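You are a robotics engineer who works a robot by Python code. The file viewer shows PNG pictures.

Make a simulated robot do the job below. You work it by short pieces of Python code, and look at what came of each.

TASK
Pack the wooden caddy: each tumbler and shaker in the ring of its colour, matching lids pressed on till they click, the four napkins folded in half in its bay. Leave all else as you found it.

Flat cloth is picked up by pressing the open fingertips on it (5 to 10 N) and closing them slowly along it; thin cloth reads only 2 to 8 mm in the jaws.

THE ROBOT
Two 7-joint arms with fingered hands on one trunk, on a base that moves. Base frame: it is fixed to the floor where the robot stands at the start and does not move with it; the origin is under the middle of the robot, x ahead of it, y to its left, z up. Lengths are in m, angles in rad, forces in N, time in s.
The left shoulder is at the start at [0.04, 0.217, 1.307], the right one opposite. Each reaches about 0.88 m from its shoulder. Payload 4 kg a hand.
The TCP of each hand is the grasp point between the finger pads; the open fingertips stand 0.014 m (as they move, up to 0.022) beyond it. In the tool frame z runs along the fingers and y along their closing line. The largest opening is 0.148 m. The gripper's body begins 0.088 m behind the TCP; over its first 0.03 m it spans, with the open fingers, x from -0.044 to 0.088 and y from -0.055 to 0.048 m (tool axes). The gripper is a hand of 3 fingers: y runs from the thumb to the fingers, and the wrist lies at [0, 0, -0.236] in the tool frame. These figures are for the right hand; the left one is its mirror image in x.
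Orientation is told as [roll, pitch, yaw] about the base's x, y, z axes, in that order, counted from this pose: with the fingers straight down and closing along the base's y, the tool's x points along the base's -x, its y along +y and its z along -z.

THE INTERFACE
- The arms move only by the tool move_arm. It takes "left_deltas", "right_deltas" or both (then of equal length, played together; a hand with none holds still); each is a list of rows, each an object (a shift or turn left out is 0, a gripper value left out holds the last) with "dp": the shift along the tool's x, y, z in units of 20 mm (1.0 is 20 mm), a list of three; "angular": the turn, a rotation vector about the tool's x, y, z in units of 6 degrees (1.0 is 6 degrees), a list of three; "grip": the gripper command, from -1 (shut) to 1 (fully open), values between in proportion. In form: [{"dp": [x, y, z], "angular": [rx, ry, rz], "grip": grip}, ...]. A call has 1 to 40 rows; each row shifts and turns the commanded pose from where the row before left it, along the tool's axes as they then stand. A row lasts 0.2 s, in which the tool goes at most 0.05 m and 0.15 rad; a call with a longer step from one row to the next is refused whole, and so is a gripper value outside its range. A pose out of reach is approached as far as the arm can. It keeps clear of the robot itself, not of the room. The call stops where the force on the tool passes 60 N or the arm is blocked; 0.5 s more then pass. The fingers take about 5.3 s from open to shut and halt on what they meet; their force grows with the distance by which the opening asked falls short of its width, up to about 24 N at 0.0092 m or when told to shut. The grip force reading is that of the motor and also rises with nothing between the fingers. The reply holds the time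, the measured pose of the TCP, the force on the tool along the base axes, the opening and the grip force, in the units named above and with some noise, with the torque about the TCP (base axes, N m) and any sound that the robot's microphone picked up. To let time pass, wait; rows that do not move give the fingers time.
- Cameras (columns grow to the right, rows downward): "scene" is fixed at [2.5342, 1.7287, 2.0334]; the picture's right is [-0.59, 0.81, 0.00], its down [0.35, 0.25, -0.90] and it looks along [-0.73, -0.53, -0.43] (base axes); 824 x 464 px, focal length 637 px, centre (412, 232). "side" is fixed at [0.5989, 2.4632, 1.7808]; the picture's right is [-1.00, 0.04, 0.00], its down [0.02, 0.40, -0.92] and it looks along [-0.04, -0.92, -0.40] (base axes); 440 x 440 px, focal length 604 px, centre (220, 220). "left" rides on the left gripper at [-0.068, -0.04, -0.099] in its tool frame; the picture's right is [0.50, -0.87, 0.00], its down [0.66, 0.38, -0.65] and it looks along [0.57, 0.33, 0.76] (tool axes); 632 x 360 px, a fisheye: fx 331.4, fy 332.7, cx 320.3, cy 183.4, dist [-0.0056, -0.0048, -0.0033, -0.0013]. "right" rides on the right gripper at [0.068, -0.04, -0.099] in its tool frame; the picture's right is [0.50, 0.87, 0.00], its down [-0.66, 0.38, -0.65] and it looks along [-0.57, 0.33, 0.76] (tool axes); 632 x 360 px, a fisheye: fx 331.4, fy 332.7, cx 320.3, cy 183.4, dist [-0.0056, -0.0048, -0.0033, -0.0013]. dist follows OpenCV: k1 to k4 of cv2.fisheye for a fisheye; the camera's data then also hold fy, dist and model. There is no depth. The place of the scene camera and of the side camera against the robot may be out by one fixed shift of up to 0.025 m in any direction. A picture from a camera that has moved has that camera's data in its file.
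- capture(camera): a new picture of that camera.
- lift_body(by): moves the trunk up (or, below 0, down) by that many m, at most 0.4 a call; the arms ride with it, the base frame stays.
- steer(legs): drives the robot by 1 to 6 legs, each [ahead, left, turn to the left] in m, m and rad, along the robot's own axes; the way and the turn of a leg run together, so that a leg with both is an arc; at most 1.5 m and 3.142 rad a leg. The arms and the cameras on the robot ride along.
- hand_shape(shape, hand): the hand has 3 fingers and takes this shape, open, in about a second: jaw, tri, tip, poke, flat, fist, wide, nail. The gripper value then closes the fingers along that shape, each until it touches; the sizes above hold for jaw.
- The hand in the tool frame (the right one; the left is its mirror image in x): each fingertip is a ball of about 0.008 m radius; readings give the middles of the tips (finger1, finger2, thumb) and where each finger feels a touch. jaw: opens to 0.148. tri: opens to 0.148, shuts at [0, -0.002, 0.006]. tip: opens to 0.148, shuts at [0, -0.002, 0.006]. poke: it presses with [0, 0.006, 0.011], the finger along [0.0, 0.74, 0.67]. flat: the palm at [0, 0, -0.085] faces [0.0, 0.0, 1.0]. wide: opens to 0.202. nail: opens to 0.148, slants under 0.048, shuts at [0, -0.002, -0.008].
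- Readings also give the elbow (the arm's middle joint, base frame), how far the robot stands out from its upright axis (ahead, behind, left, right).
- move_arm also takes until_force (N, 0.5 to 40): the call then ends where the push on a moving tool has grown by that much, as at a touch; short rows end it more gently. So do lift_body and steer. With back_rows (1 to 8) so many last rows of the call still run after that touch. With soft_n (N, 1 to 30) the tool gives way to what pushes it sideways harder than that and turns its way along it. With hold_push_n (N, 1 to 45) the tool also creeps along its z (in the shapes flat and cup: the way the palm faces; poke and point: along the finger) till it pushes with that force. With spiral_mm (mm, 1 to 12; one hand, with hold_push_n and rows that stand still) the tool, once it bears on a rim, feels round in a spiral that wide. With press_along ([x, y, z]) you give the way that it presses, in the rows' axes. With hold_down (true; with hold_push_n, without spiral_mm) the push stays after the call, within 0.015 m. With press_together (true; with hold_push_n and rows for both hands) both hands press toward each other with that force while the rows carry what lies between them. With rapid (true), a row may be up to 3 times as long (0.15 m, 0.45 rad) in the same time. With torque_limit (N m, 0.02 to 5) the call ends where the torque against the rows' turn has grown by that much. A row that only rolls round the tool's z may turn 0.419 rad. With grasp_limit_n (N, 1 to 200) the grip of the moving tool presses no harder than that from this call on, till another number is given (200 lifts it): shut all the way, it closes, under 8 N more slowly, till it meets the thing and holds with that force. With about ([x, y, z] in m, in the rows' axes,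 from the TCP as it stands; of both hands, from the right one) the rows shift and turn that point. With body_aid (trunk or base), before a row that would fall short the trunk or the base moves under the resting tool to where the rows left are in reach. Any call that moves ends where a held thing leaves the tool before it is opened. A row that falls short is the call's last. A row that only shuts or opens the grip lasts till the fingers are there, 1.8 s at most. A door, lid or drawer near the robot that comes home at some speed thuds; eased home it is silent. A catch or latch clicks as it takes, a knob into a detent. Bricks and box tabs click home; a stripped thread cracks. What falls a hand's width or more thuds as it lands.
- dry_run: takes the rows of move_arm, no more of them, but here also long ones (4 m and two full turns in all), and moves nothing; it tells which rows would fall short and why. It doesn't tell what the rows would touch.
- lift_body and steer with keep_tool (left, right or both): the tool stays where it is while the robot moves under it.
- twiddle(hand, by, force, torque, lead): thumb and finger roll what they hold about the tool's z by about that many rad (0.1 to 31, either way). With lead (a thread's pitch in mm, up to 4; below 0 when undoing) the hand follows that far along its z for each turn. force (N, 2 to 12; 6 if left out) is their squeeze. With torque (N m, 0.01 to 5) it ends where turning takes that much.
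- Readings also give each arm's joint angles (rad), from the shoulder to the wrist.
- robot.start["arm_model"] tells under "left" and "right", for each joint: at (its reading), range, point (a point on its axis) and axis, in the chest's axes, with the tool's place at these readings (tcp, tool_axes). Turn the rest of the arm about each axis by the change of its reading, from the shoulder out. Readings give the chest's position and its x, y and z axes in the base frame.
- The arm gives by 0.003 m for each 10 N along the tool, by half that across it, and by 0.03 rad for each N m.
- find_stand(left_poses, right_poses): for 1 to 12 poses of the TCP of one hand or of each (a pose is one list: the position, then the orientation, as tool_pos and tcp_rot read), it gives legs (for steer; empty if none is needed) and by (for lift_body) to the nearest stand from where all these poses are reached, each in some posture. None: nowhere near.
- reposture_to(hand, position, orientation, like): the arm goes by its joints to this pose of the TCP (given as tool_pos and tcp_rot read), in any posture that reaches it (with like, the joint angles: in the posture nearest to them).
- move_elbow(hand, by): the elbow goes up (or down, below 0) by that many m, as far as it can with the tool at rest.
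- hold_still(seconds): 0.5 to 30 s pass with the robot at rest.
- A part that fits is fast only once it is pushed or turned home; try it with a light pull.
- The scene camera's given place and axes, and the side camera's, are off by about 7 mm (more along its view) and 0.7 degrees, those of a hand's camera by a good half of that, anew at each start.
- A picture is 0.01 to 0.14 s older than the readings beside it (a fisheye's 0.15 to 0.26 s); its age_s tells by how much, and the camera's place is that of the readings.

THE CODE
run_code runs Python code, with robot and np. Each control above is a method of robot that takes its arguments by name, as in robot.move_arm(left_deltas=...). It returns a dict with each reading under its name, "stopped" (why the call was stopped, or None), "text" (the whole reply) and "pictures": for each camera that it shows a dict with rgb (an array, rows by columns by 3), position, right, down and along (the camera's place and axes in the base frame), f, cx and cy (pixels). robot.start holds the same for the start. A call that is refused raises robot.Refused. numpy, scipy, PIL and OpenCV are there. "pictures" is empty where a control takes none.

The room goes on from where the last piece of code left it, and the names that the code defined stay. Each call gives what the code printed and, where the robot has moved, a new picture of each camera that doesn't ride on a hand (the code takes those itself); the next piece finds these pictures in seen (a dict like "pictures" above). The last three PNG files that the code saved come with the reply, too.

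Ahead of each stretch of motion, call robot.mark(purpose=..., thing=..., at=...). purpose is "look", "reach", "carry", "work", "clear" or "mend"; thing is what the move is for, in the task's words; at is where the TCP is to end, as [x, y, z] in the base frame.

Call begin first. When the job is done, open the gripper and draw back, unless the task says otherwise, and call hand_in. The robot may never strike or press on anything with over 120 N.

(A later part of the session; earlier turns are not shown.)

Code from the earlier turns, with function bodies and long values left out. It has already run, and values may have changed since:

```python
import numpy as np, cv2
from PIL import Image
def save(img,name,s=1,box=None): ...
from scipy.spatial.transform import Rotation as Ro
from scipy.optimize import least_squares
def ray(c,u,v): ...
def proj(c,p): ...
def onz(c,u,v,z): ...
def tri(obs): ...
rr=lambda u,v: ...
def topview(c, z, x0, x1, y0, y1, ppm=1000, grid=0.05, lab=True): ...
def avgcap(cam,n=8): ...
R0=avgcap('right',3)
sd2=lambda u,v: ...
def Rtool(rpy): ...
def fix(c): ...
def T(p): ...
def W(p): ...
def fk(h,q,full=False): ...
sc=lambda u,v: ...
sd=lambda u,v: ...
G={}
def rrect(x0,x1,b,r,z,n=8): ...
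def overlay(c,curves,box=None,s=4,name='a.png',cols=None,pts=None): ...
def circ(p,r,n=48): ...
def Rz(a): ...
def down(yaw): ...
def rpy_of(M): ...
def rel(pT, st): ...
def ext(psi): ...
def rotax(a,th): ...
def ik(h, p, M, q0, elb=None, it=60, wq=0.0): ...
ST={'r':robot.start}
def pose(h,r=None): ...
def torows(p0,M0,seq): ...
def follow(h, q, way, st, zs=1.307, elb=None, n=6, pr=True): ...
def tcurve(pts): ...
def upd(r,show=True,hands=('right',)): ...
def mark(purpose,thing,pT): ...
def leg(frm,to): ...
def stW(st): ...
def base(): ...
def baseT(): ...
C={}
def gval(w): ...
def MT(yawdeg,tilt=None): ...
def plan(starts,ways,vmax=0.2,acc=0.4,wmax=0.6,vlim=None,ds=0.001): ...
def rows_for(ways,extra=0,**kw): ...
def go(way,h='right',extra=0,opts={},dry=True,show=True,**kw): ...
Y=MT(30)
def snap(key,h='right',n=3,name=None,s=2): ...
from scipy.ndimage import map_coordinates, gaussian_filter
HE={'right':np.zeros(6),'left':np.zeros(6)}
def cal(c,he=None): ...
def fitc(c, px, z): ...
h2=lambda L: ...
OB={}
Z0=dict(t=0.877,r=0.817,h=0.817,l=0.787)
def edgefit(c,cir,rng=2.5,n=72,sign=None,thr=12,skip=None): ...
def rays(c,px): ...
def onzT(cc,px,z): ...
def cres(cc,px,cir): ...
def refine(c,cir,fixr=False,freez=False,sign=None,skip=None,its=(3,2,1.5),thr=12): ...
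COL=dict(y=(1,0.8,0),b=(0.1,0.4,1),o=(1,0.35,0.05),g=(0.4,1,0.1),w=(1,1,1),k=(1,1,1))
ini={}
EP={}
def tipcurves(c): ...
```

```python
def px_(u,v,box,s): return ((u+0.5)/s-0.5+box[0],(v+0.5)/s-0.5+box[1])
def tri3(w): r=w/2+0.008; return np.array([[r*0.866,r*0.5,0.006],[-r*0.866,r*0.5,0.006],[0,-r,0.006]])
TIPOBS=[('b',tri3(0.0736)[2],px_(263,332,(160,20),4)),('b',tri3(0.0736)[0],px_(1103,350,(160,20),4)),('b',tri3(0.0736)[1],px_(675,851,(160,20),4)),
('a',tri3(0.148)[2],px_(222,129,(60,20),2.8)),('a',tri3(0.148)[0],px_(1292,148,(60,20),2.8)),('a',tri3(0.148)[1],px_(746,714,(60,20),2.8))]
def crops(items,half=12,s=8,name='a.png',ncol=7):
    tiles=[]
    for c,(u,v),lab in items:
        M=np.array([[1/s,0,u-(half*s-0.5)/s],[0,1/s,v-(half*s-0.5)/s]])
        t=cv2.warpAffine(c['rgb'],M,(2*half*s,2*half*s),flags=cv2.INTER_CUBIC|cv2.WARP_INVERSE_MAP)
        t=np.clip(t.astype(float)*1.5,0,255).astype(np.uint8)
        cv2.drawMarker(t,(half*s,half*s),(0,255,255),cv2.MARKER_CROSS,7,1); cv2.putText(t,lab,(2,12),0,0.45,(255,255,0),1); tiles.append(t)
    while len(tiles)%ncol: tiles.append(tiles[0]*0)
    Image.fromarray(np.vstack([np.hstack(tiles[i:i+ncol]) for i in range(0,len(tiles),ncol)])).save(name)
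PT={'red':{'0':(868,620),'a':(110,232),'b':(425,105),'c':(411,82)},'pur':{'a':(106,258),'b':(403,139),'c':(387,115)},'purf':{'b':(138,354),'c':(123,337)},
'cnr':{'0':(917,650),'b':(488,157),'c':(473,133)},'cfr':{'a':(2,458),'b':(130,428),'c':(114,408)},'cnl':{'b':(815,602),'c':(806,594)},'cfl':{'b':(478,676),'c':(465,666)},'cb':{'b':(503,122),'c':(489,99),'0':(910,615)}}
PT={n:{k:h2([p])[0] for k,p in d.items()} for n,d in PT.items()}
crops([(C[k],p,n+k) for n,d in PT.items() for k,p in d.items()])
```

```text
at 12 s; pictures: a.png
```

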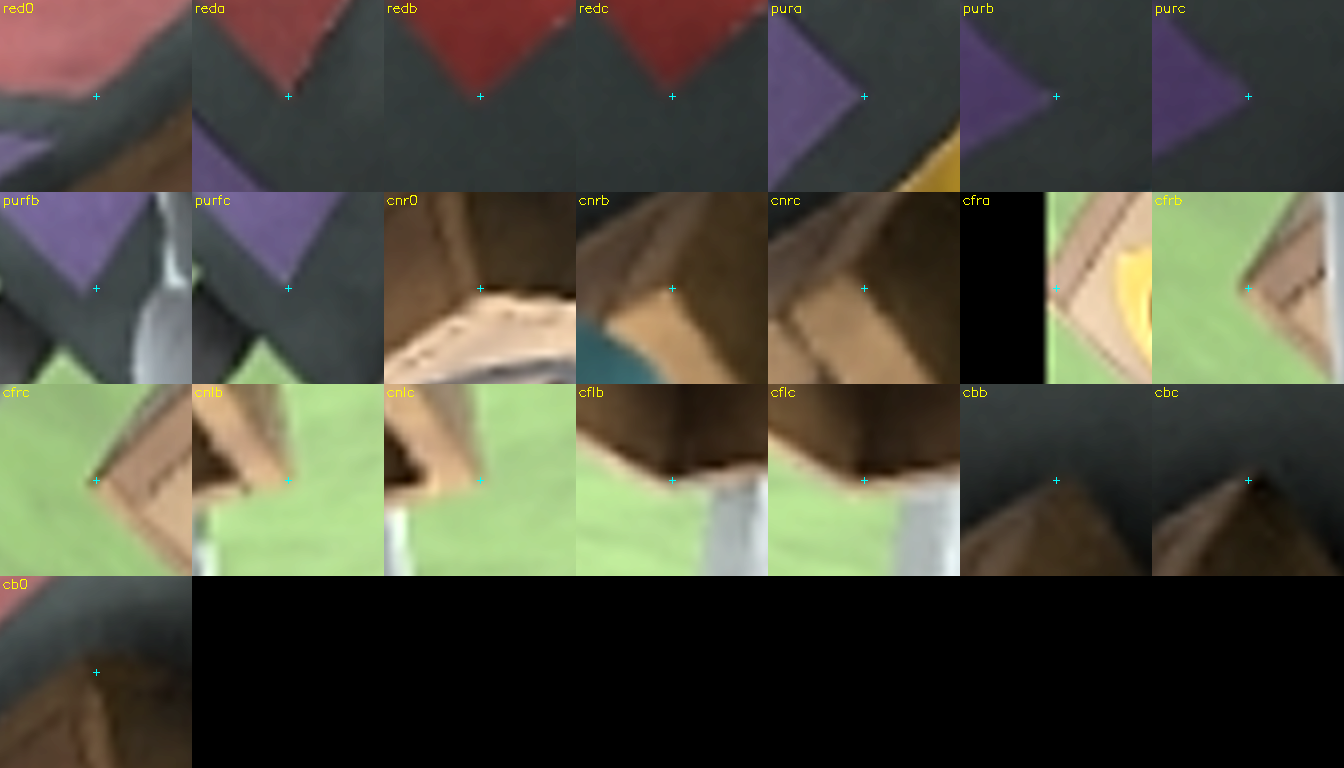

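```python
adj={('red','0'):(-0.6,0.2),('red','b'):(-0.5,0.7),('red','c'):(-0.4,-0.3),('pur','a'):(-0.3,0),('pur','b'):(0,0.3),('pur','c'):(0.3,0),('purf','b'):(-1.6,0.9),('cnr','0'):(0,0.5),('cnr','b'):(-0.2,-0.3),('cnr','c'):(-1.3,-2.4),('cfr','a'):(-1.3,1),('cfr','b'):(-1.2,0.2),('cfr','c'):(-1.1,0.2),('cnl','b'):(0.8,0.6),('cnl','c'):(0.4,0.5),('cfl','b'):(0,1),('cfl','c'):(0,1.3)}
for (n,k),d in adj.items(): PT[n][k]=tuple(np.array(PT[n][k])+d)
PT.pop('cb'); PT['pur']['0']=h2([(857,633)])[0]; PT['pur'].pop('0')
EP.pop(('c','tg'))
def addc(k,n,cir,sign=None,skip=None,fixr=True,its=(3,2,1.5)):
    cr,px,e=refine(C[k],cir,sign=sign,skip=skip,fixr=fixr,its=its); EP[(k,n)]=px; ini[(k,n)]=cr; print(k,n,cr,len(px),round(e,2)); return cr
addc('b','rb',[0.914,0.394,0.817,0.0366],sign=(0.5,0,-1),skip=lambda p:p[0]<146+(p[1]-195)*0.3)
addc('b','rk',[0.817,0.394,0.817,0.0319],sign=(1,0.3,0),skip=lambda p:p[0]+p[1]*0.6<305)
addc('b','to',[0.597,0.444,0.877,0.0277],sign=-np.array(COL['o']),skip=lambda p:p[0]<518 or p[1]>132)
addc('a','tb',[0.681,0.452,0.877,0.0277],sign=-np.array(COL['b']),skip=lambda p:p[0]<152+(p[1]-220)*0.42)
addc('a','ty',[0.703,0.378,0.877,0.0277],sign=-np.array(COL['y']),skip=lambda p:p[0]>67)
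addc('a','ro',[1.0,0.483,0.817,0.036],sign=(-1,0,0.5),skip=lambda p:p[0]>76)
addc('b','lo',[0.574,0.368,0.787,0.0286],sign=-np.array(COL['o']))
addc('c','ly',[0.61,0.595,0.787,0.0286],sign=-np.array(COL['y']),skip=lambda p:p[0]>505)
ims=[overlay(cal(C[k]),[W(circ(v[:3],v[3])) for (kk,n),v in ini.items() if kk==k],None,2.4,nm,pts=None) for k,nm in zip('abc',['a.png','b.png','c.png'])]
```

```text
b rb [0.9141 0.3907 0.817  0.0366] 30 0.24
b rk [0.8167 0.3914 0.817  0.0319] 43 0.3
b to [0.5971 0.4433 0.877  0.0277] 13 0.3
a tb [0.6806 0.4517 0.877  0.0277] 15 0.23
a ty [0.7023 0.3803 0.877  0.0277] 32 0.27
a ro [1.0008 0.4866 0.817  0.036 ] 11 0.32
b lo [0.5708 0.3687 0.787  0.0286] 24 0.28
c ly [0.6077 0.5972 0.787  0.0286] 44 0.39
at 12 s; pictures: a.png, b.png, c.png
```

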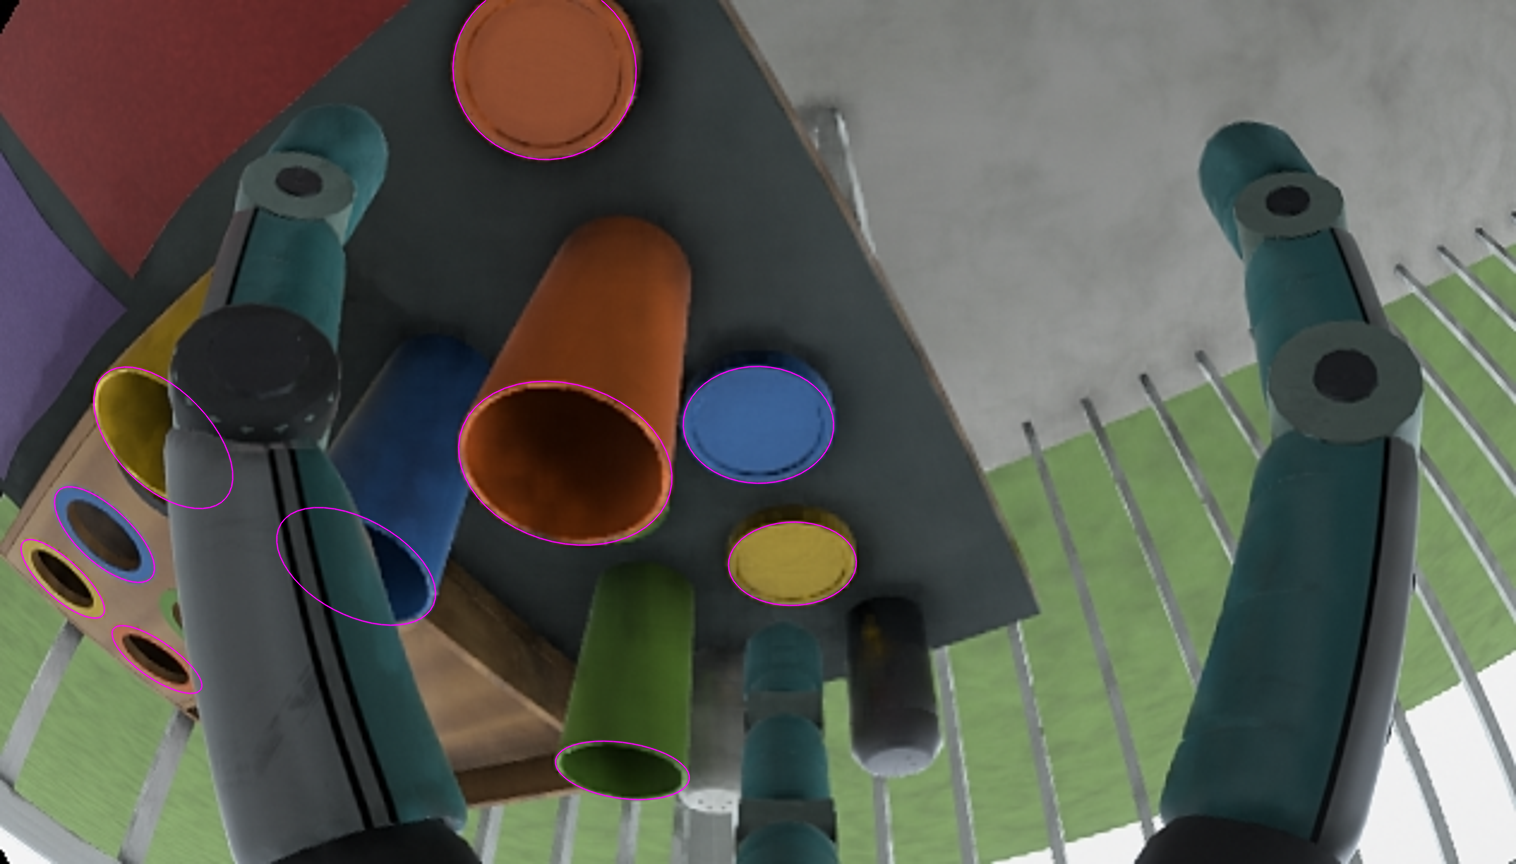

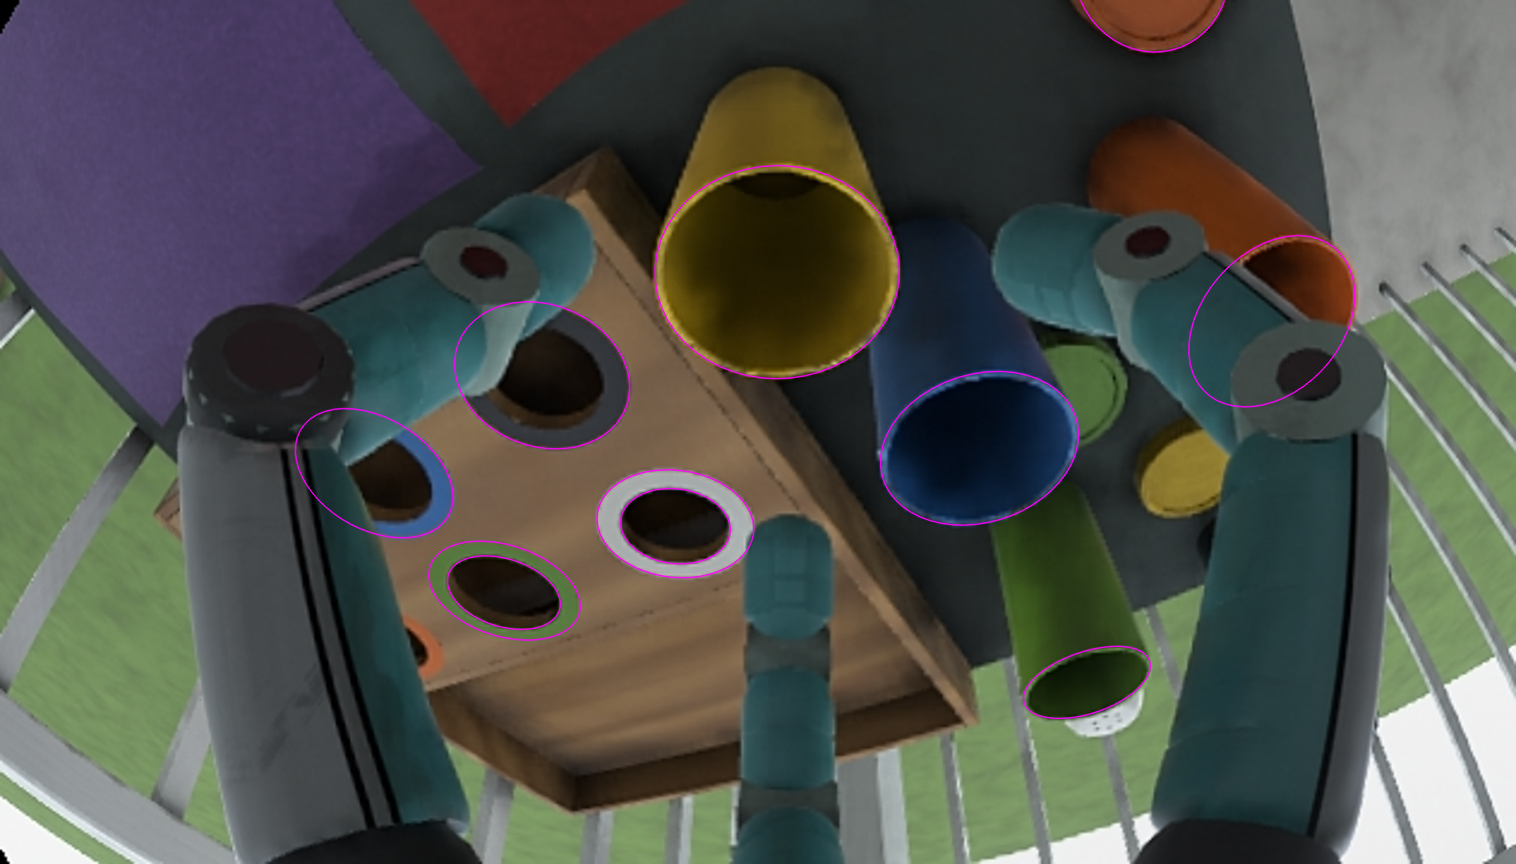

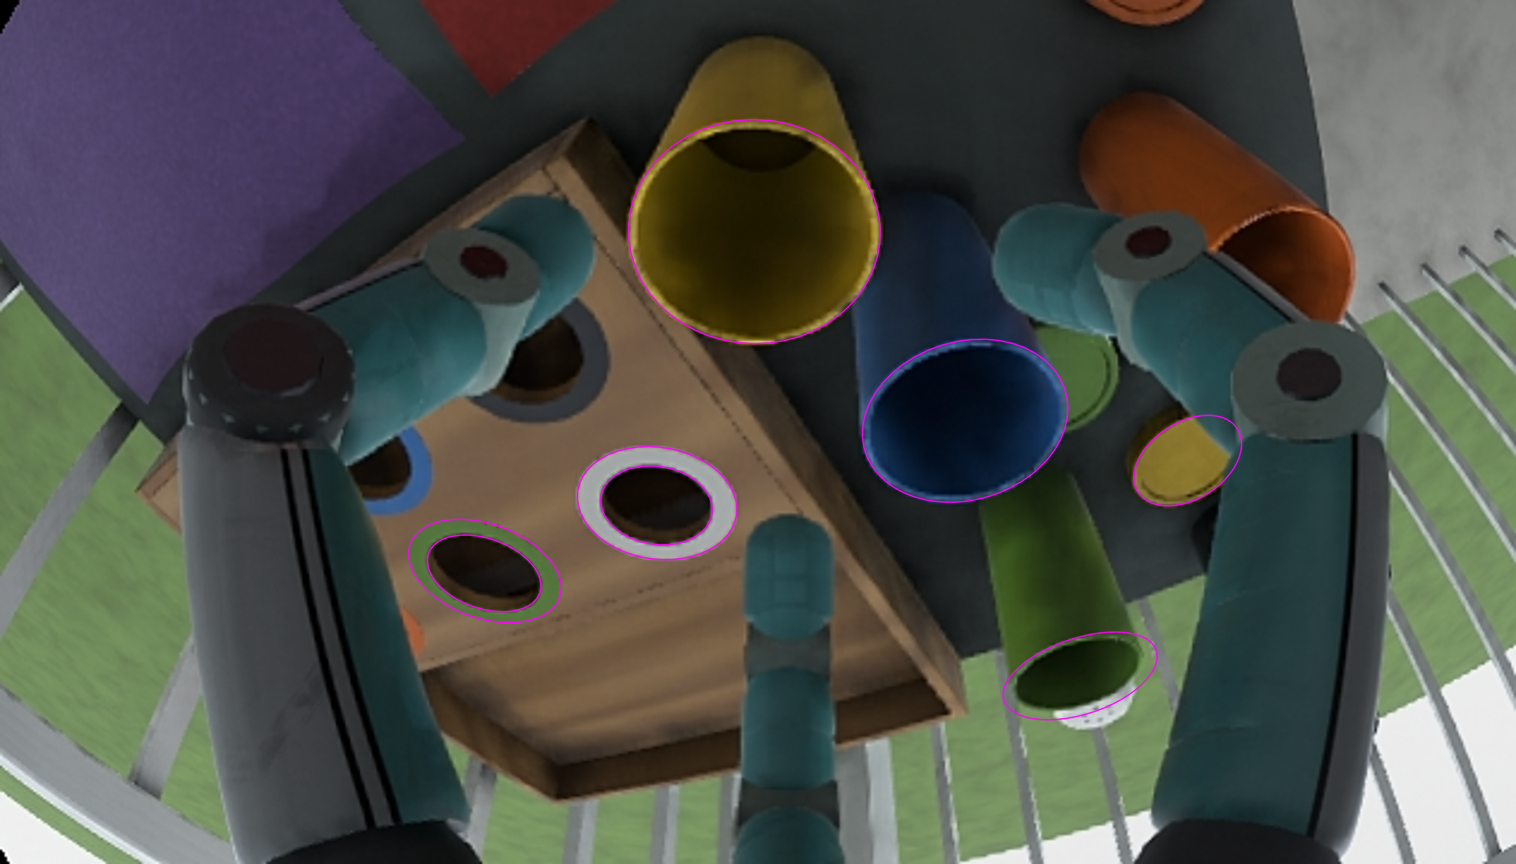

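```python
def cls(n):
    b=n.split('_')[0]
    zk={'t':'zt','r':'zr','h':'zr','l':'zl','p':'zp','s':'zs'}[b[0]]
    rk=b[0]+('S' if b[1] in 'wk' else 'L')
    xy=('r'+n[1:]) if b[0]=='h' else n
    return xy,zk,('rtL' if b[0]=='p' else 'r'+rk)
def BA(views,sig_pos=0.0008,sig_rot=0.002,pr=True,loose={}):
    names=[];x0=[]
    def add(n,v):
        if n not in idx:
            v=np.atleast_1d(v); idx[n]=slice(len(x0),len(x0)+len(v)); x0.extend(v)
    idx={}; add('he',HE['right'])
    for k in views: add('v'+k,np.zeros(6))
    obs=[(k,n,px[::2]) for (k,n),px in EP.items() if k in views and len(px)>5]
    for k,n,px in obs:
        a,b,c_=cls(n); v=ini[(k,n)]; add(a,v[:2]);add(b,v[2]);add(c_,v[3])
    pts={n:{k:p for k,p in d.items() if k in views} for n,d in PT.items()}; pts={n:d for n,d in pts.items() if len(d)>1}
    for n,d in pts.items():
        k=list(d)[-1]; add('P'+n,T(onz(cal(C[k]),*d[k],0.817 if n[0]=='c' else 0.773))[:2]); add('zc' if n[0]=='c' else 'ztab',0.817 if n[0]=='c' else 0.773)
    def res(x):
        he=x[idx['he']]; o=[he[:3]/0.004,he[3:]/0.007]; cam={}
        for k in views:
            cc=cal(C[k],he); v=x[idx['v'+k]]; Rm=Ro.from_rotvec(v[3:]).as_matrix(); cc=dict(cc)
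            cc['position']=cc['position']+v[:3]
            for a in('right','down','along'): cc[a]=Rm@cc[a]
            cam[k]=cc; f=loose.get(k,1); o+=[v[:3]/sig_pos/f,v[3:]/sig_rot/f]
        for k,n,px in obs:
            a,b,c_=cls(n); o.append(cres(cam[k],px,np.r_[x[idx[a]],x[idx[b]],x[idx[c_]]])/0.9)
        for n,d in pts.items():
            for k,p in d.items(): o.append((proj(cam[k],W(np.r_[x[idx['P'+n]],x[idx['zc' if n[0]=='c' else 'ztab']]]))-p)/0.7)
        for k,t,p in TIPOBS:
            pp,M=C[k]['tool']; o.append((proj(cal(C[k],he),pp+M@t)-p)/2.0)
        for f in EXTRA: o.append(np.atleast_1d(f(x,idx,he)))
        return np.concatenate(o)
    s=least_squares(res,np.array(x0),loss='soft_l1',x_scale=0.001,max_nfev=30)
    cov=np.linalg.inv(s.jac.T@s.jac); sd_=np.sqrt(np.diag(cov))
    out={n:s.x[i] for n,i in idx.items()}
    if pr:
        print('cost',s.cost,len(s.fun))
        for n,i in idx.items(): print(n,s.x[i],'+-',np.round(sd_[i]*1000,1))
    return out
EXTRA=[]
B=BA('0abc',loose={'0':2,'a':2})
```

```text
cost 57.02352201275575 816
he [-0.0045  0.0025  0.0001  0.0007 -0.0032 -0.0081] +- [0.6 0.5 0.8 2.6 3.7 3.7]
v0 [-0.0005  0.0001 -0.0004 -0.0012  0.0013  0.0016] +- [1.6 1.5 1.6 3.7 3.9 3.6]
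va [ 0.0002 -0.0075  0.0007  0.0011 -0.0002 -0.0138] +- [1.5 1.3 0.8 2.1 2.5 2.5]
vb [-0.0003 -0.0002 -0.     -0.0002  0.0007  0.0007] +- [0.7 0.7 0.6 1.5 1.6 1.6]
vc [ 0.0005  0.0007 -0.      0.0003 -0.0011 -0.0002] +- [0.7 0.7 0.6 1.5 1.7 1.6]
ty [0.7158 0.37  ] +- [1.  1.1]
zt [0.8755] +- [1.7]
rtL [0.0283] +- [0.3]
tb [0.6928 0.4447] +- [1.  1.6]
tg [0.6929 0.5911] +- [1.5 2.8]
rw [0.8226 0.476 ] +- [2.3 2.3]
zr [0.8182] +- [2.6]
rrS [0.0319] +- [0.4]
rg [0.9206 0.4755] +- [3.4 2.5]
rrL [0.0368] +- [0.5]
rhS [0.0223] +- [0.3]
rhL [0.0275] +- [0.4]
to [0.6006 0.444 ] +- [1.  1.6]
lo [0.5762 0.3662] +- [1.  1.2]
zl [0.7871] +- [2.4]
rlL [0.029] +- [0.3]
lb [0.5871 0.5186] +- [1.3 2.3]
ly [0.6134 0.596 ] +- [1.5 2.9]
rb [0.9204 0.3906] +- [3.4 1.8]
ry [1.0189 0.3904] +- [4.7 2.2]
rk [0.8224 0.3909] +- [2.2 1.6]
ro [1.0177 0.4753] +- [5.1 3.4]
Pred [0.7918 0.3175] +- [1.8 1.1]
ztab [0.7778] +- [2.7]
Ppur [0.8094 0.3241] +- [2.  1.2]
Ppurf [1.0633 0.317 ] +- [5.  2.1]
Pcnr [0.7659 0.3421] +- [1.8 1.2]
zc [0.8167] +- [3.2]
Pcfr [1.0741 0.3414] +- [6.7 2.2]
Pcnl [0.7674 0.7033] +- [2.6 6.1]
Pcfl [1.0702 0.6987] +- [7.1 6.7]
at 12 s; pictures: none, as the robot has not moved
```

```python
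B=BA('0abc',loose={'0':2,'a':8})
print(robot.capture(camera='right')['pictures']['right']['age_s'])
c2=snap('c2'); print(np.abs(c2['rgb'].astype(int)-C['c']['rgb']).mean(), c2['position']-C['c']['position'])
```

```text
cost 51.0164783141297 816
he [-0.0047  0.0026  0.0001  0.0009 -0.0016 -0.0091] +- [0.6 0.6 0.8 2.8 3.7 3.7]
v0 [-0.0003  0.0001 -0.0001 -0.0003  0.0003  0.001 ] +- [1.5 1.6 1.6 3.9 3.8 3.5]
va [ 0.0014 -0.0084  0.0009  0.0014 -0.0004 -0.0143] +- [3.1 1.3 1.  2.4 3.3 2.6]
vb [-0.0004 -0.0004 -0.     -0.0002  0.0007  0.0005] +- [0.7 0.7 0.6 1.6 1.7 1.6]
vc [ 0.0004  0.0004  0.      0.0004 -0.0011 -0.0004] +- [0.7 0.7 0.6 1.6 1.7 1.6]
ty [0.7154 0.3692] +- [1.1 1.5]
zt [0.8768] +- [2.6]
rtL [0.0281] +- [0.4]
tb [0.6924 0.4433] +- [1.  2.5]
tg [0.6924 0.5886] +- [1.5 4.7]
rw [0.8211 0.4746] +- [2.8 3.1]
zr [0.8199] +- [3.6]
rrS [0.0317] +- [0.5]
rg [0.9184 0.4742] +- [4.4 3.2]
rrL [0.0365] +- [0.6]
rhS [0.0222] +- [0.4]
rhL [0.0272] +- [0.5]
to [0.601  0.4425] +- [1.4 2.6]
lo [0.5767 0.3653] +- [1.7 1.5]
zl [0.7891] +- [3.9]
rlL [0.0287] +- [0.5]
lb [0.5874 0.5166] +- [1.7 3.6]
ly [0.6134 0.5934] +- [1.7 4.8]
rb [0.9182 0.3899] +- [4.4 2.1]
ry [1.0159 0.3899] +- [6.1 2.4]
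rk [0.8211 0.3901] +- [2.7 1.9]
ro [1.0147 0.4741] +- [6.4 4. ]
Pred [0.7909 0.3173] +- [2.1 1.2]
ztab [0.7796] +- [3.9]
Ppur [0.8084 0.3238] +- [2.4 1.2]
Ppurf [1.0602 0.3172] +- [6.5 2.1]
Pcnr [0.7651 0.3417] +- [2.  1.3]
zc [0.8182] +- [3.9]
Pcfr [1.0709 0.3414] +- [7.8 2.2]
Pcnl [0.7662 0.7003] +- [2.7 7.3]
Pcfl [1.0665 0.6959] +- [8.  7.8]
0.186
5.963717475386779 [0. 0. 0.]
at 12 s; pictures: none, as the robot has not moved
```

```python
HE['right']=B['he'].copy()
mark('reach','yellow tumbler',(0.7155,0.3695,0.860))
r=go([((0.7155,0.3695,0.90),Y,0.074),((0.7155,0.3695,0.860),Y,0.074)],vmax=0.1,extra=1)
snap('d',name='a.png');
```

```text
rows 6
t 13.4 stopped: None | base [0.2392, 0.2602, 1.371] chest z 1.3068
  right T [0.7151 0.3691 0.8595] rpy [ 0.   0.2 30.2] F [0.2, -0.3, -0.4] M [0.04, 0.01, 0.0] w 0.0736 gf 0.0 q [-0.031, 1.065, -0.398, 2.189, 1.524, -1.885, 0.452] elb [0.8  0.1  1.12]
  extra {"right joints allow a turn about the tool's z of": [2.443, -3.491]}
at 13 s; pictures: scene, side, a.png
```

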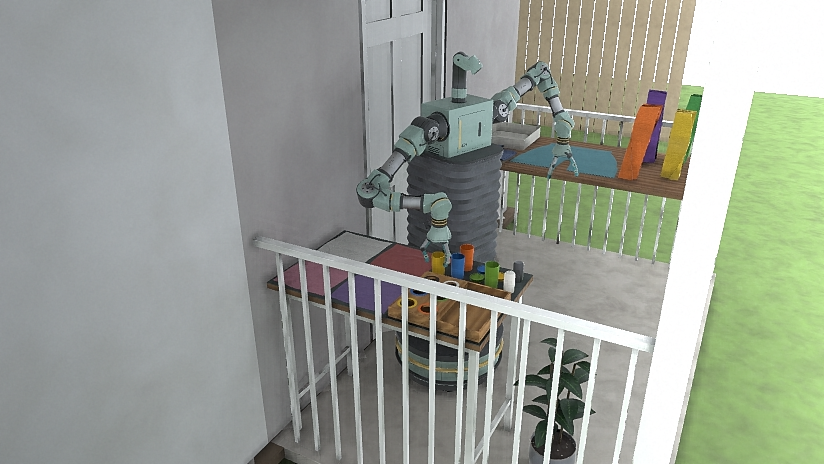

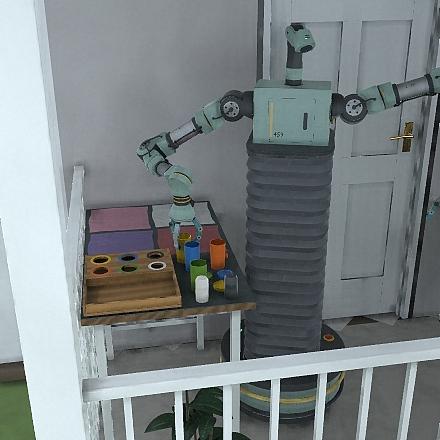

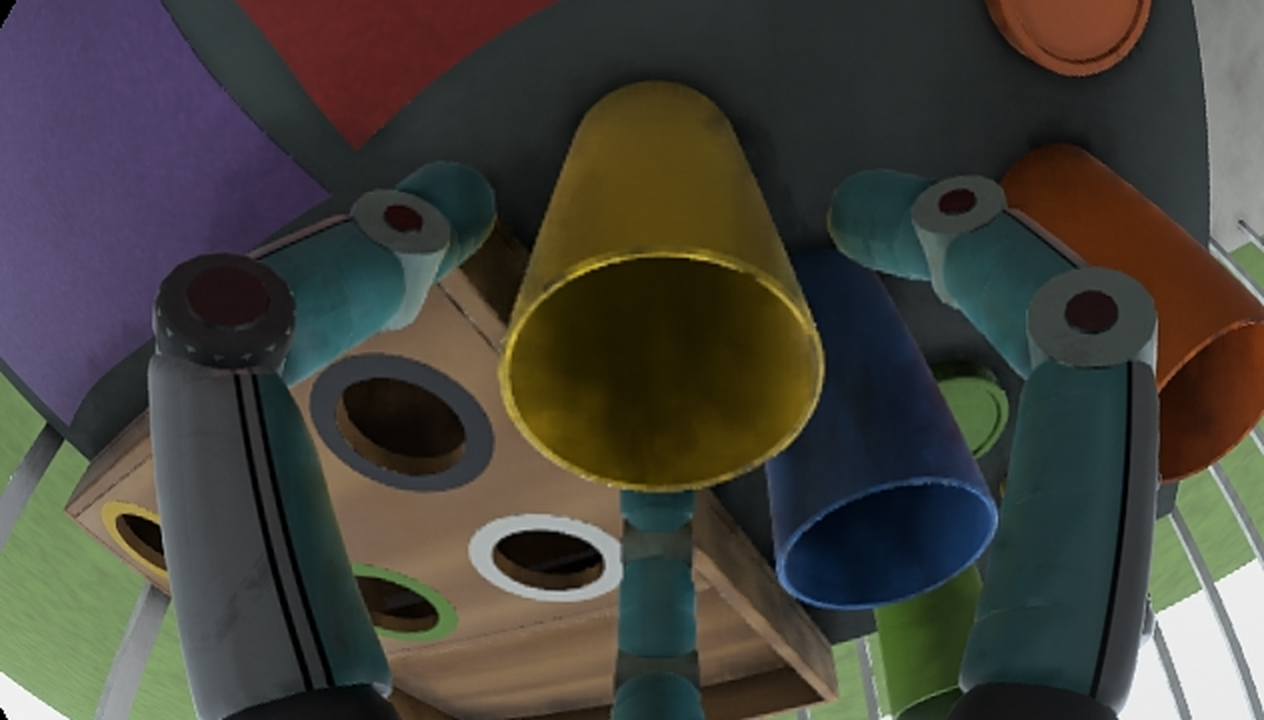

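```python
def cur(n):
    a,b,c_=cls(n); return np.r_[B[a],B[b],B[c_]]
def fmask(c):
    # teal/grey finger area: fixed polygons for the two near fingers + teal colour
    hsv=cv2.cvtColor(c['rgb'],cv2.COLOR_RGB2HSV); m=((hsv[...,0]>82)&(hsv[...,0]<100)&(hsv[...,1]>105)).astype(np.uint8)
    m=cv2.morphologyEx(m,cv2.MORPH_OPEN,np.ones((3,3),np.uint8))
    cv2.fillPoly(m,[np.array([(72,135),(110,122),(150,135),(146,195),(198,340),(198,360),(96,360),(72,200)]),np.array([(512,140),(545,130),(581,145),(581,260),(570,360),(478,360),(484,320),(512,190)])],1)
    m=cv2.morphologyEx(m,cv2.MORPH_CLOSE,np.ones((25,25),np.uint8))
    return cv2.dilate(m,np.ones((7,7),np.uint8))
def auto(k,names,extra=None,its=(3,2,1.5)):
    c=C[k]; m=fmask(c)
    for n in names:
        sg=-np.array(COL[n[1]]) if n[0] in 'tlp' else None
        sk=lambda p:m[int(round(p[1])),int(round(p[0]))]>0 or (extra is not None and extra(n,p))
        try: addc(k,n,cur(n),sign=sg,skip=sk,its=its)
        except Exception as e: print(k,n,'failed',e)
def showfit(k,name='a.png',s=2.2,box=None):
    c=C[k]; im=overlay(cal(c),[W(circ(v[:3],v[3])) for (kk,n),v in ini.items() if kk==k],box,s,None)
    b=np.array(box[:2]) if box else 0
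    for (kk,n),px in EP.items():
        if kk==k:
            for p in px: cv2.circle(im,tuple(int(round(x)) for x in (p+0.5-b)*s-0.5),1,(0,255,255),-1)
    Image.fromarray(im).save(name)
B['rhS']=B['rhS']
auto('d',['ty','tb','to','rk','hk','rw','hw','rg','hg','ry','hy','lo'])
showfit('d')
PT['red']['d']=h2([(357,151)])[0];PT['pur']['d']=h2([(332,192)])[0];PT['purf']['d']=h2([(69,427)])[0];PT['cfr']['d']=h2([(64,509)])[0];PT['cnl']['d']=h2([(839,700)])[0]
crops([(C['d'],d['d'],n) for n,d in PT.items() if 'd' in d],name='b.png')
```

```text
d ty [0.7155 0.37   0.8768 0.0281] 25 0.38
d tb [0.6922 0.4421 0.8768 0.0281] 46 0.39
d to [0.6016 0.4415 0.8768 0.0281] 10 0.14
d rk [0.8204 0.3895 0.8199 0.0317] 56 0.38
d hk [0.8203 0.39   0.8199 0.0222] 56 0.36
d rw [0.8204 0.4738 0.8199 0.0317] 59 0.33
d hw [0.8205 0.4737 0.8199 0.0222] 72 0.32
d rg [0.9166 0.4727 0.8199 0.0365] 38 0.38
d hg [0.9173 0.473  0.8199 0.0272] 38 0.27
d ry [1.0131 0.3898 0.8199 0.0365] 37 0.3
d hy [1.0129 0.3897 0.8199 0.0272] 36 0.22
d lo [0.5773 0.3652 0.7891 0.0287] 27 0.25
at 13 s; pictures: a.png, b.png
```

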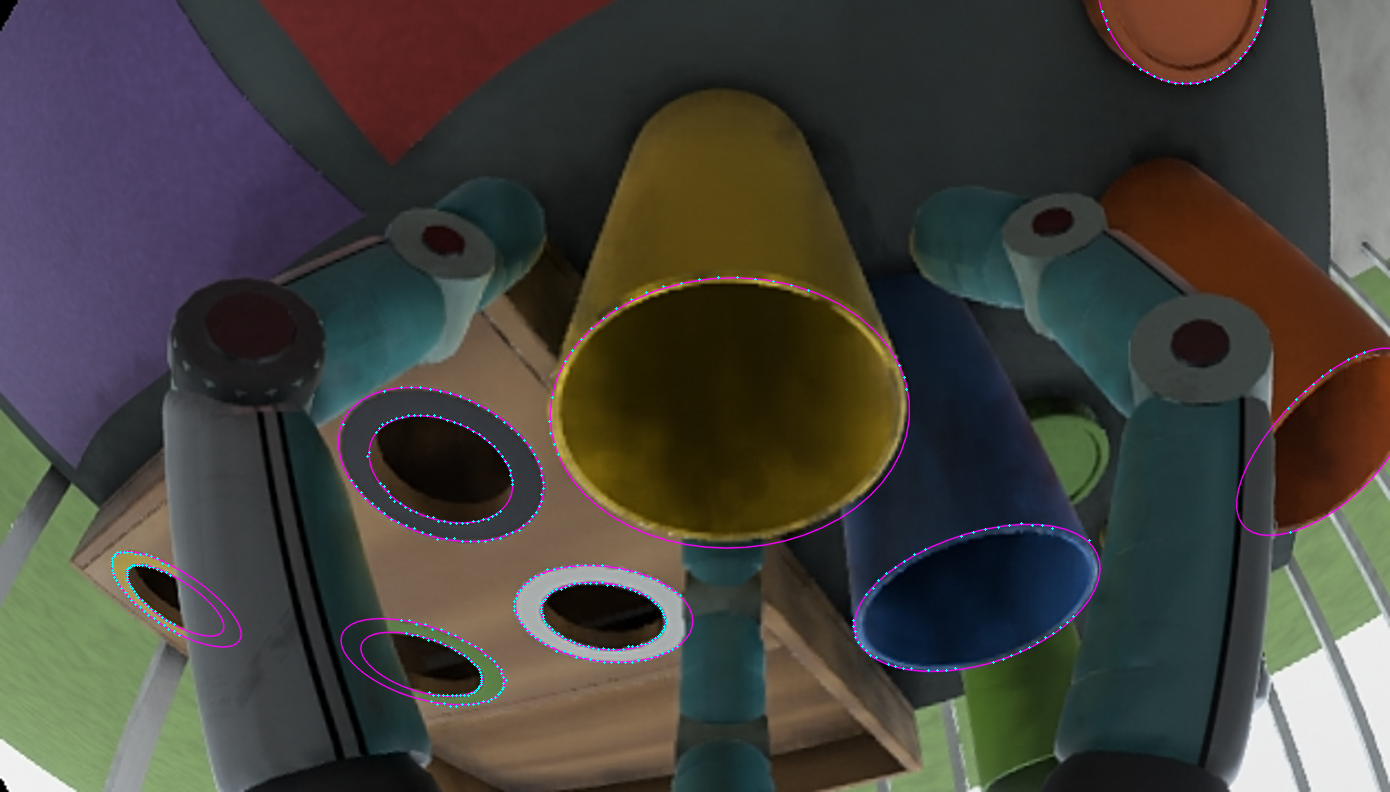

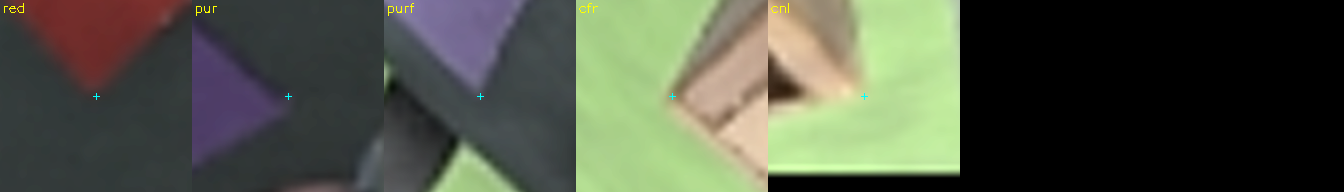

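```python
PT['pur']['d']=tuple(np.array(PT['pur']['d'])+(0.3,1.5));PT['red']['d']=tuple(np.array(PT['red']['d'])+(-0.3,0.2));PT['purf']['d']=tuple(np.array(PT['purf']['d'])+(-0.2,-0.3));PT['cfr']['d']=tuple(np.array(PT['cfr']['d'])+(-0.7,0.3))
addc('d','ty',[0.7152,0.3695,0.8768,0.0276],sign=-np.array(COL['y']),fixr=False)
B=BA('0abcd',loose={'0':2,'a':8}); HE['right']=B['he'].copy()
def grip(w,h='right',n=1,show=True,**o):
    hs=(h,) if isinstance(h,str) else h
    return upd(robot.move_arm(**{k+'_deltas':[{'grip':gval(w)}]*n for k in hs},**o),show,hs)
r=grip(0.040,n=2,grasp_limit_n=14)
print(ST['r']['right_fingertips'])
snap('e',name='a.png');
```

```text
d ty [0.7154 0.369  0.8768 0.0273] 56 0.44
cost 79.29144146477887 1099
he [-0.0045  0.0026  0.0001  0.001  -0.003  -0.0101] +- [0.6 0.5 0.8 2.2 3.3 3.5]
v0 [-0.0003 -0.     -0.0003 -0.0011  0.0009  0.0008] +- [1.5 1.5 1.5 3.7 3.7 3.4]
va [-0.0005 -0.0075  0.0001  0.0011 -0.0012 -0.0151] +- [2.2 1.2 0.8 2.2 2.  1.9]
vb [-0.0003 -0.     -0.0001 -0.0006  0.0011  0.0004] +- [0.5 0.6 0.6 1.5 1.5 1.3]
vc [ 0.0005  0.001  -0.0001 -0.0001 -0.0009 -0.0008] +- [0.6 0.7 0.6 1.5 1.5 1.4]
vd [-0.0001 -0.0007  0.0003  0.0012 -0.0005  0.0005] +- [0.5 0.7 0.7 1.6 1.5 1.4]
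ty [0.7161 0.3704] +- [0.8 1.2]
zt [0.8749] +- [1.7]
rtL [0.0283] +- [0.3]
tb [0.6928 0.4451] +- [0.8 1.8]
tg [0.6927 0.5916] +- [1.4 3.3]
rw [0.8225 0.476 ] +- [2.  2.3]
zr [0.8183] +- [2.3]
rrS [0.032] +- [0.4]
rg [0.9205 0.4757] +- [3.  2.5]
rrL [0.0369] +- [0.4]
rhS [0.0224] +- [0.3]
rhL [0.0274] +- [0.4]
to [0.6003 0.4442] +- [1.1 1.9]
lo [0.5759 0.3661] +- [1.3 1.3]
zl [0.7864] +- [2.6]
rlL [0.029] +- [0.3]
lb [0.5868 0.5188] +- [1.4 2.7]
ly [0.6132 0.5961] +- [1.5 3.5]
rb [0.9205 0.3908] +- [3.  1.7]
ry [1.0196 0.3907] +- [4.3 2. ]
rk [0.8224 0.3908] +- [1.9 1.5]
ro [1.0181 0.4756] +- [4.8 3.4]
Pred [0.7922 0.3175] +- [1.6 1. ]
ztab [0.7773] +- [2.7]
Ppur [0.8098 0.3241] +- [1.8 1.1]
Ppurf [1.0644 0.3173] +- [4.8 2. ]
Pcnr [0.7659 0.3421] +- [1.5 1.2]
zc [0.8169] +- [2.8]
Pcfr [1.0741 0.3416] +- [6.  2.1]
Pcnl [0.7669 0.7026] +- [2.3 5.9]
Pcfl [1.0689 0.6981] +- [6.2 6.2]
t 14.5 stopped: None | base [0.2392, 0.2602, 1.371] chest z 1.3067
  right T [0.7153 0.3692 0.8594] rpy [ 0.   0.1 30.2] F [0.2, -0.4, -0.2] M [0.06, 0.03, -0.01] w 0.0508 gf 13.8 q [-0.031, 1.065, -0.398, 2.189, 1.522, -1.885, 0.452] elb [0.8  0.1  1.12]
  extra {'left_mean force': [0.46, -0.09, 0.14], 'right_mean force': [0.12, -0.42, -0.14], 'right_touch': [[0.0245, 0.0132, 0.0047], [-0.0233, 0.0157, 0.0048], [-0.0008, -0.0254, 0.0048]], "right joints allow a turn about the tool's z of": [2.443, -3.491]}
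[[0.0271, 0.016, 0.0047], [-0.0272, 0.0169, 0.0055], [-0.0001, -0.0309, 0.0048]]
at 15 s; pictures: scene, side, a.png
```

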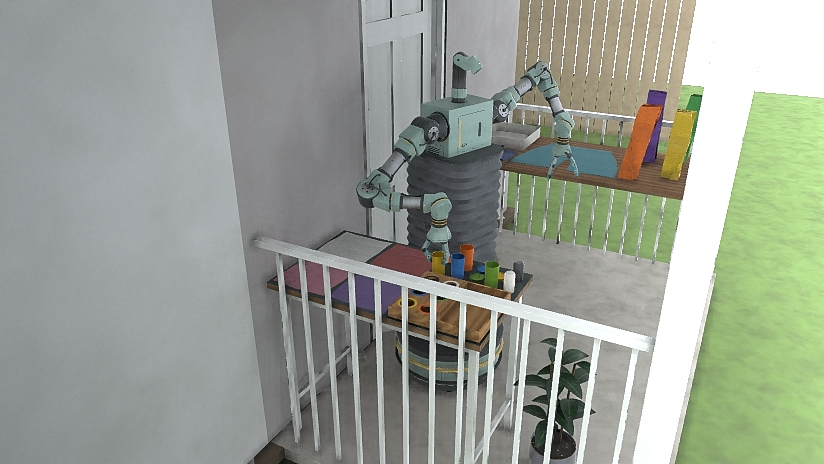

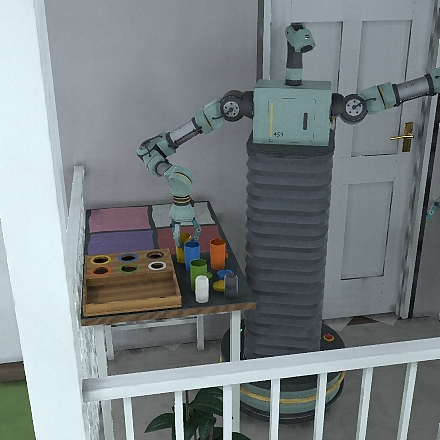

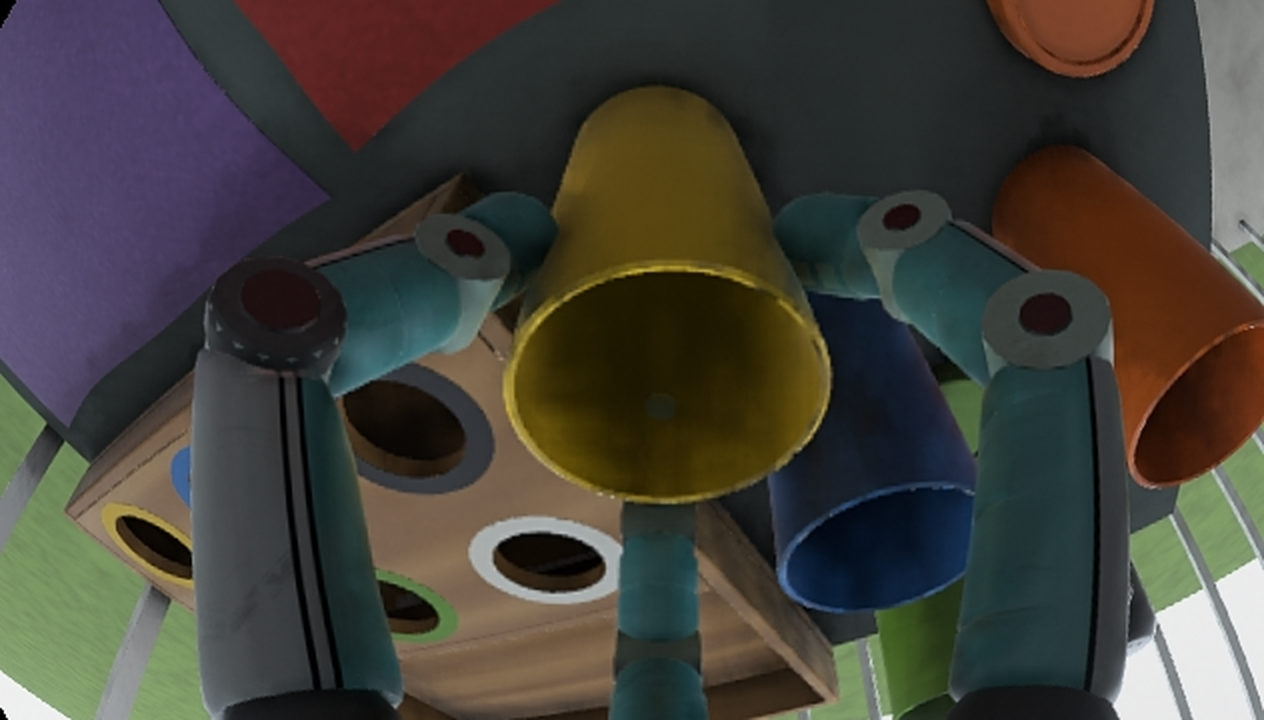

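```python
p=T(pose('right')[0])
cr,px,e=refine(C['e'],[p[0],p[1],0.875,0.0279],sign=-np.array(COL['y'])); print(cr,cr[:2]-p[:2],len(px),e)
cv=[W(circ([p[0],p[1],0.776],r)) for r in (0.022,0.024,0.026)]+[W(circ(cr[:3],cr[3]))]
overlay(cal(C['e']),cv,(230,20,430,270),4,'a.png')
def line(a,b,n=60): L=np.linspace(a,b,n); return W(np.r_[L,L[::-1]])
cv=[line((u,0,z),(u,1.2,z)) for u,z in [(1.078,0.975),(1.078,0.94),(1.122,0.975)]]
overlay(cal(C['b']),cv,(0,200,260,360),4,'b.png',cols=[(255,0,255),(255,0,0),(0,0,255)])
overlay(cal(C['e']),cv,(0,200,260,360),4,'c.png',cols=[(255,0,255),(255,0,0),(0,0,255)]);
```

```text
[0.7162 0.3728 0.875  0.029 ] [0.0009 0.0036] 17 0.4085492003704431
at 15 s; pictures: a.png, b.png, c.png
```

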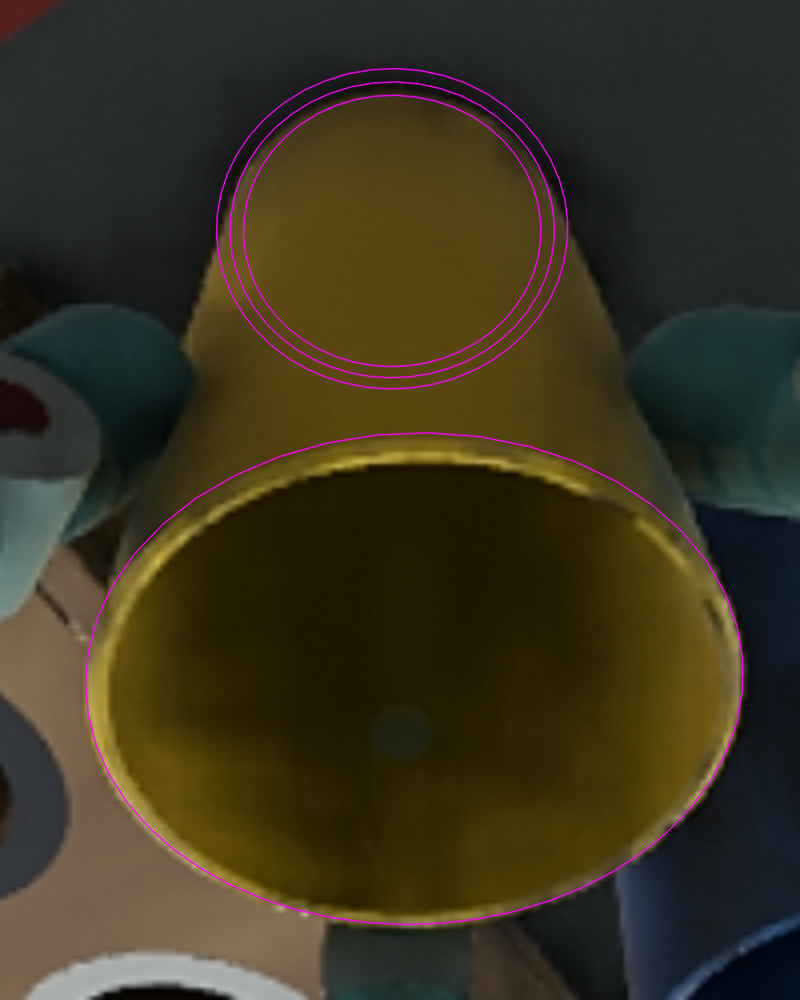

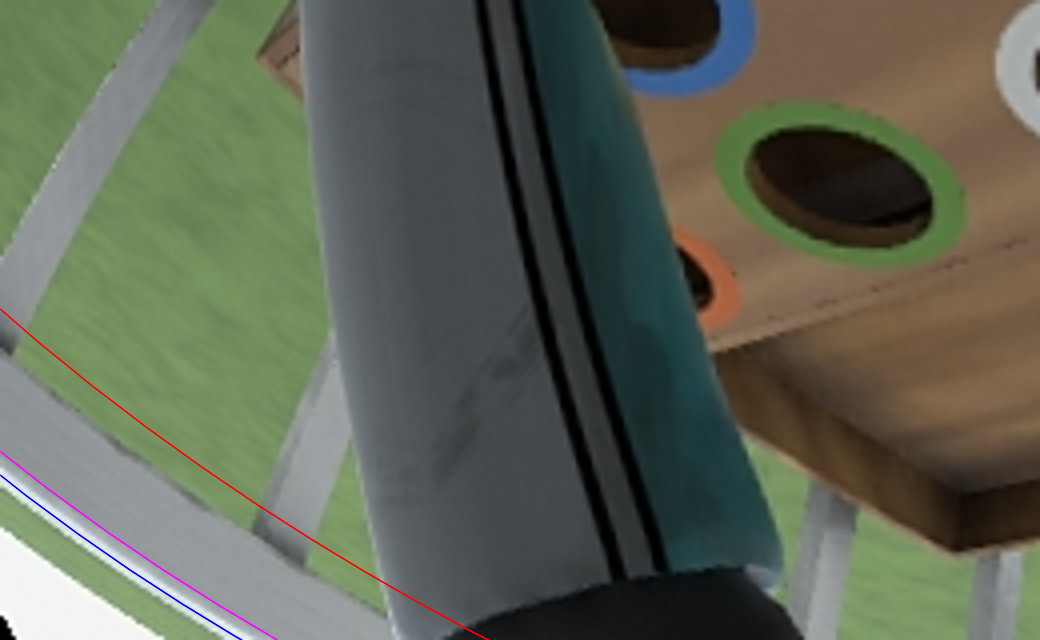

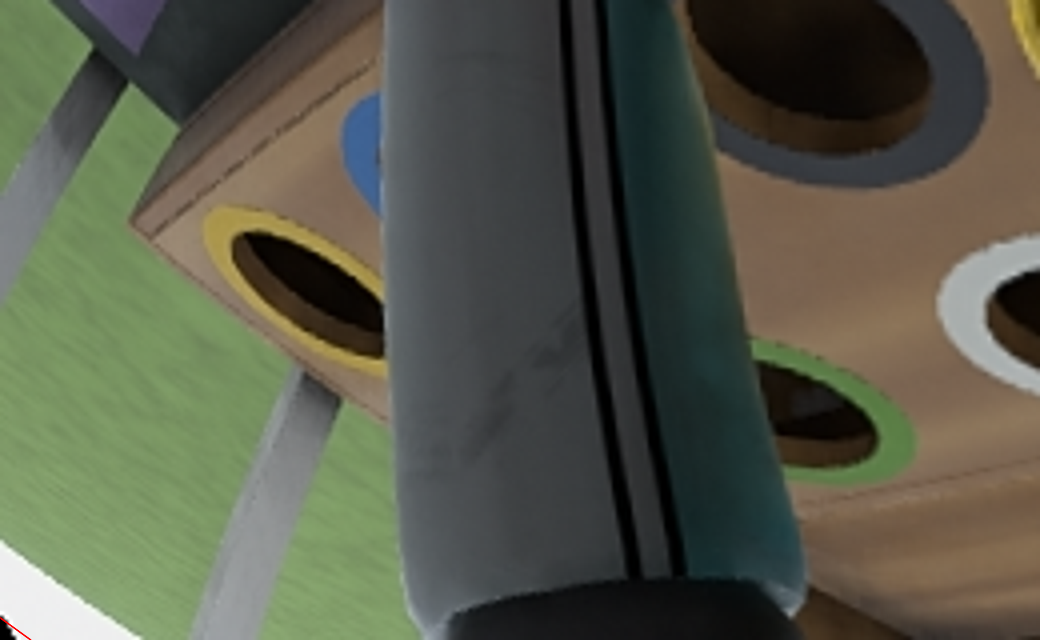

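```python
mark('carry','yellow tumbler',(1.017,0.3905,0.866))
r=go([((0.7153,0.3692,0.905),Y),((0.745,0.372,0.928),Y),((0.97,0.388,0.928),Y),((1.016,0.3905,0.915),Y)],extra=2)
snap('f',name='a.png');
```

```text
rows 16
t 19.0 stopped: None | base [0.2392, 0.2602, 1.371] chest z 1.3068
  right T [1.016  0.3884 0.915 ] rpy [ 0.   0.  29.6] F [-0.4, -0.5, -0.2] M [0.08, -0.06, -0.01] w 0.0512 gf 14.1 q [0.463, 1.072, -0.239, 1.103, 1.691, -1.951, -0.525] elb [0.83 0.18 1.16]
  extra {'left_mean force': [0.47, -0.11, 0.11], 'right_mean force': [-0.62, -0.52, -0.49], 'right_touch': [[0.0238, 0.0124, 0.0044], [-0.0225, 0.0146, 0.0047], [-0.0013, -0.027, 0.0059]], "right joints allow a turn about the tool's z of": [3.491, -2.443]}
at 19 s; pictures: scene, side, a.png
```

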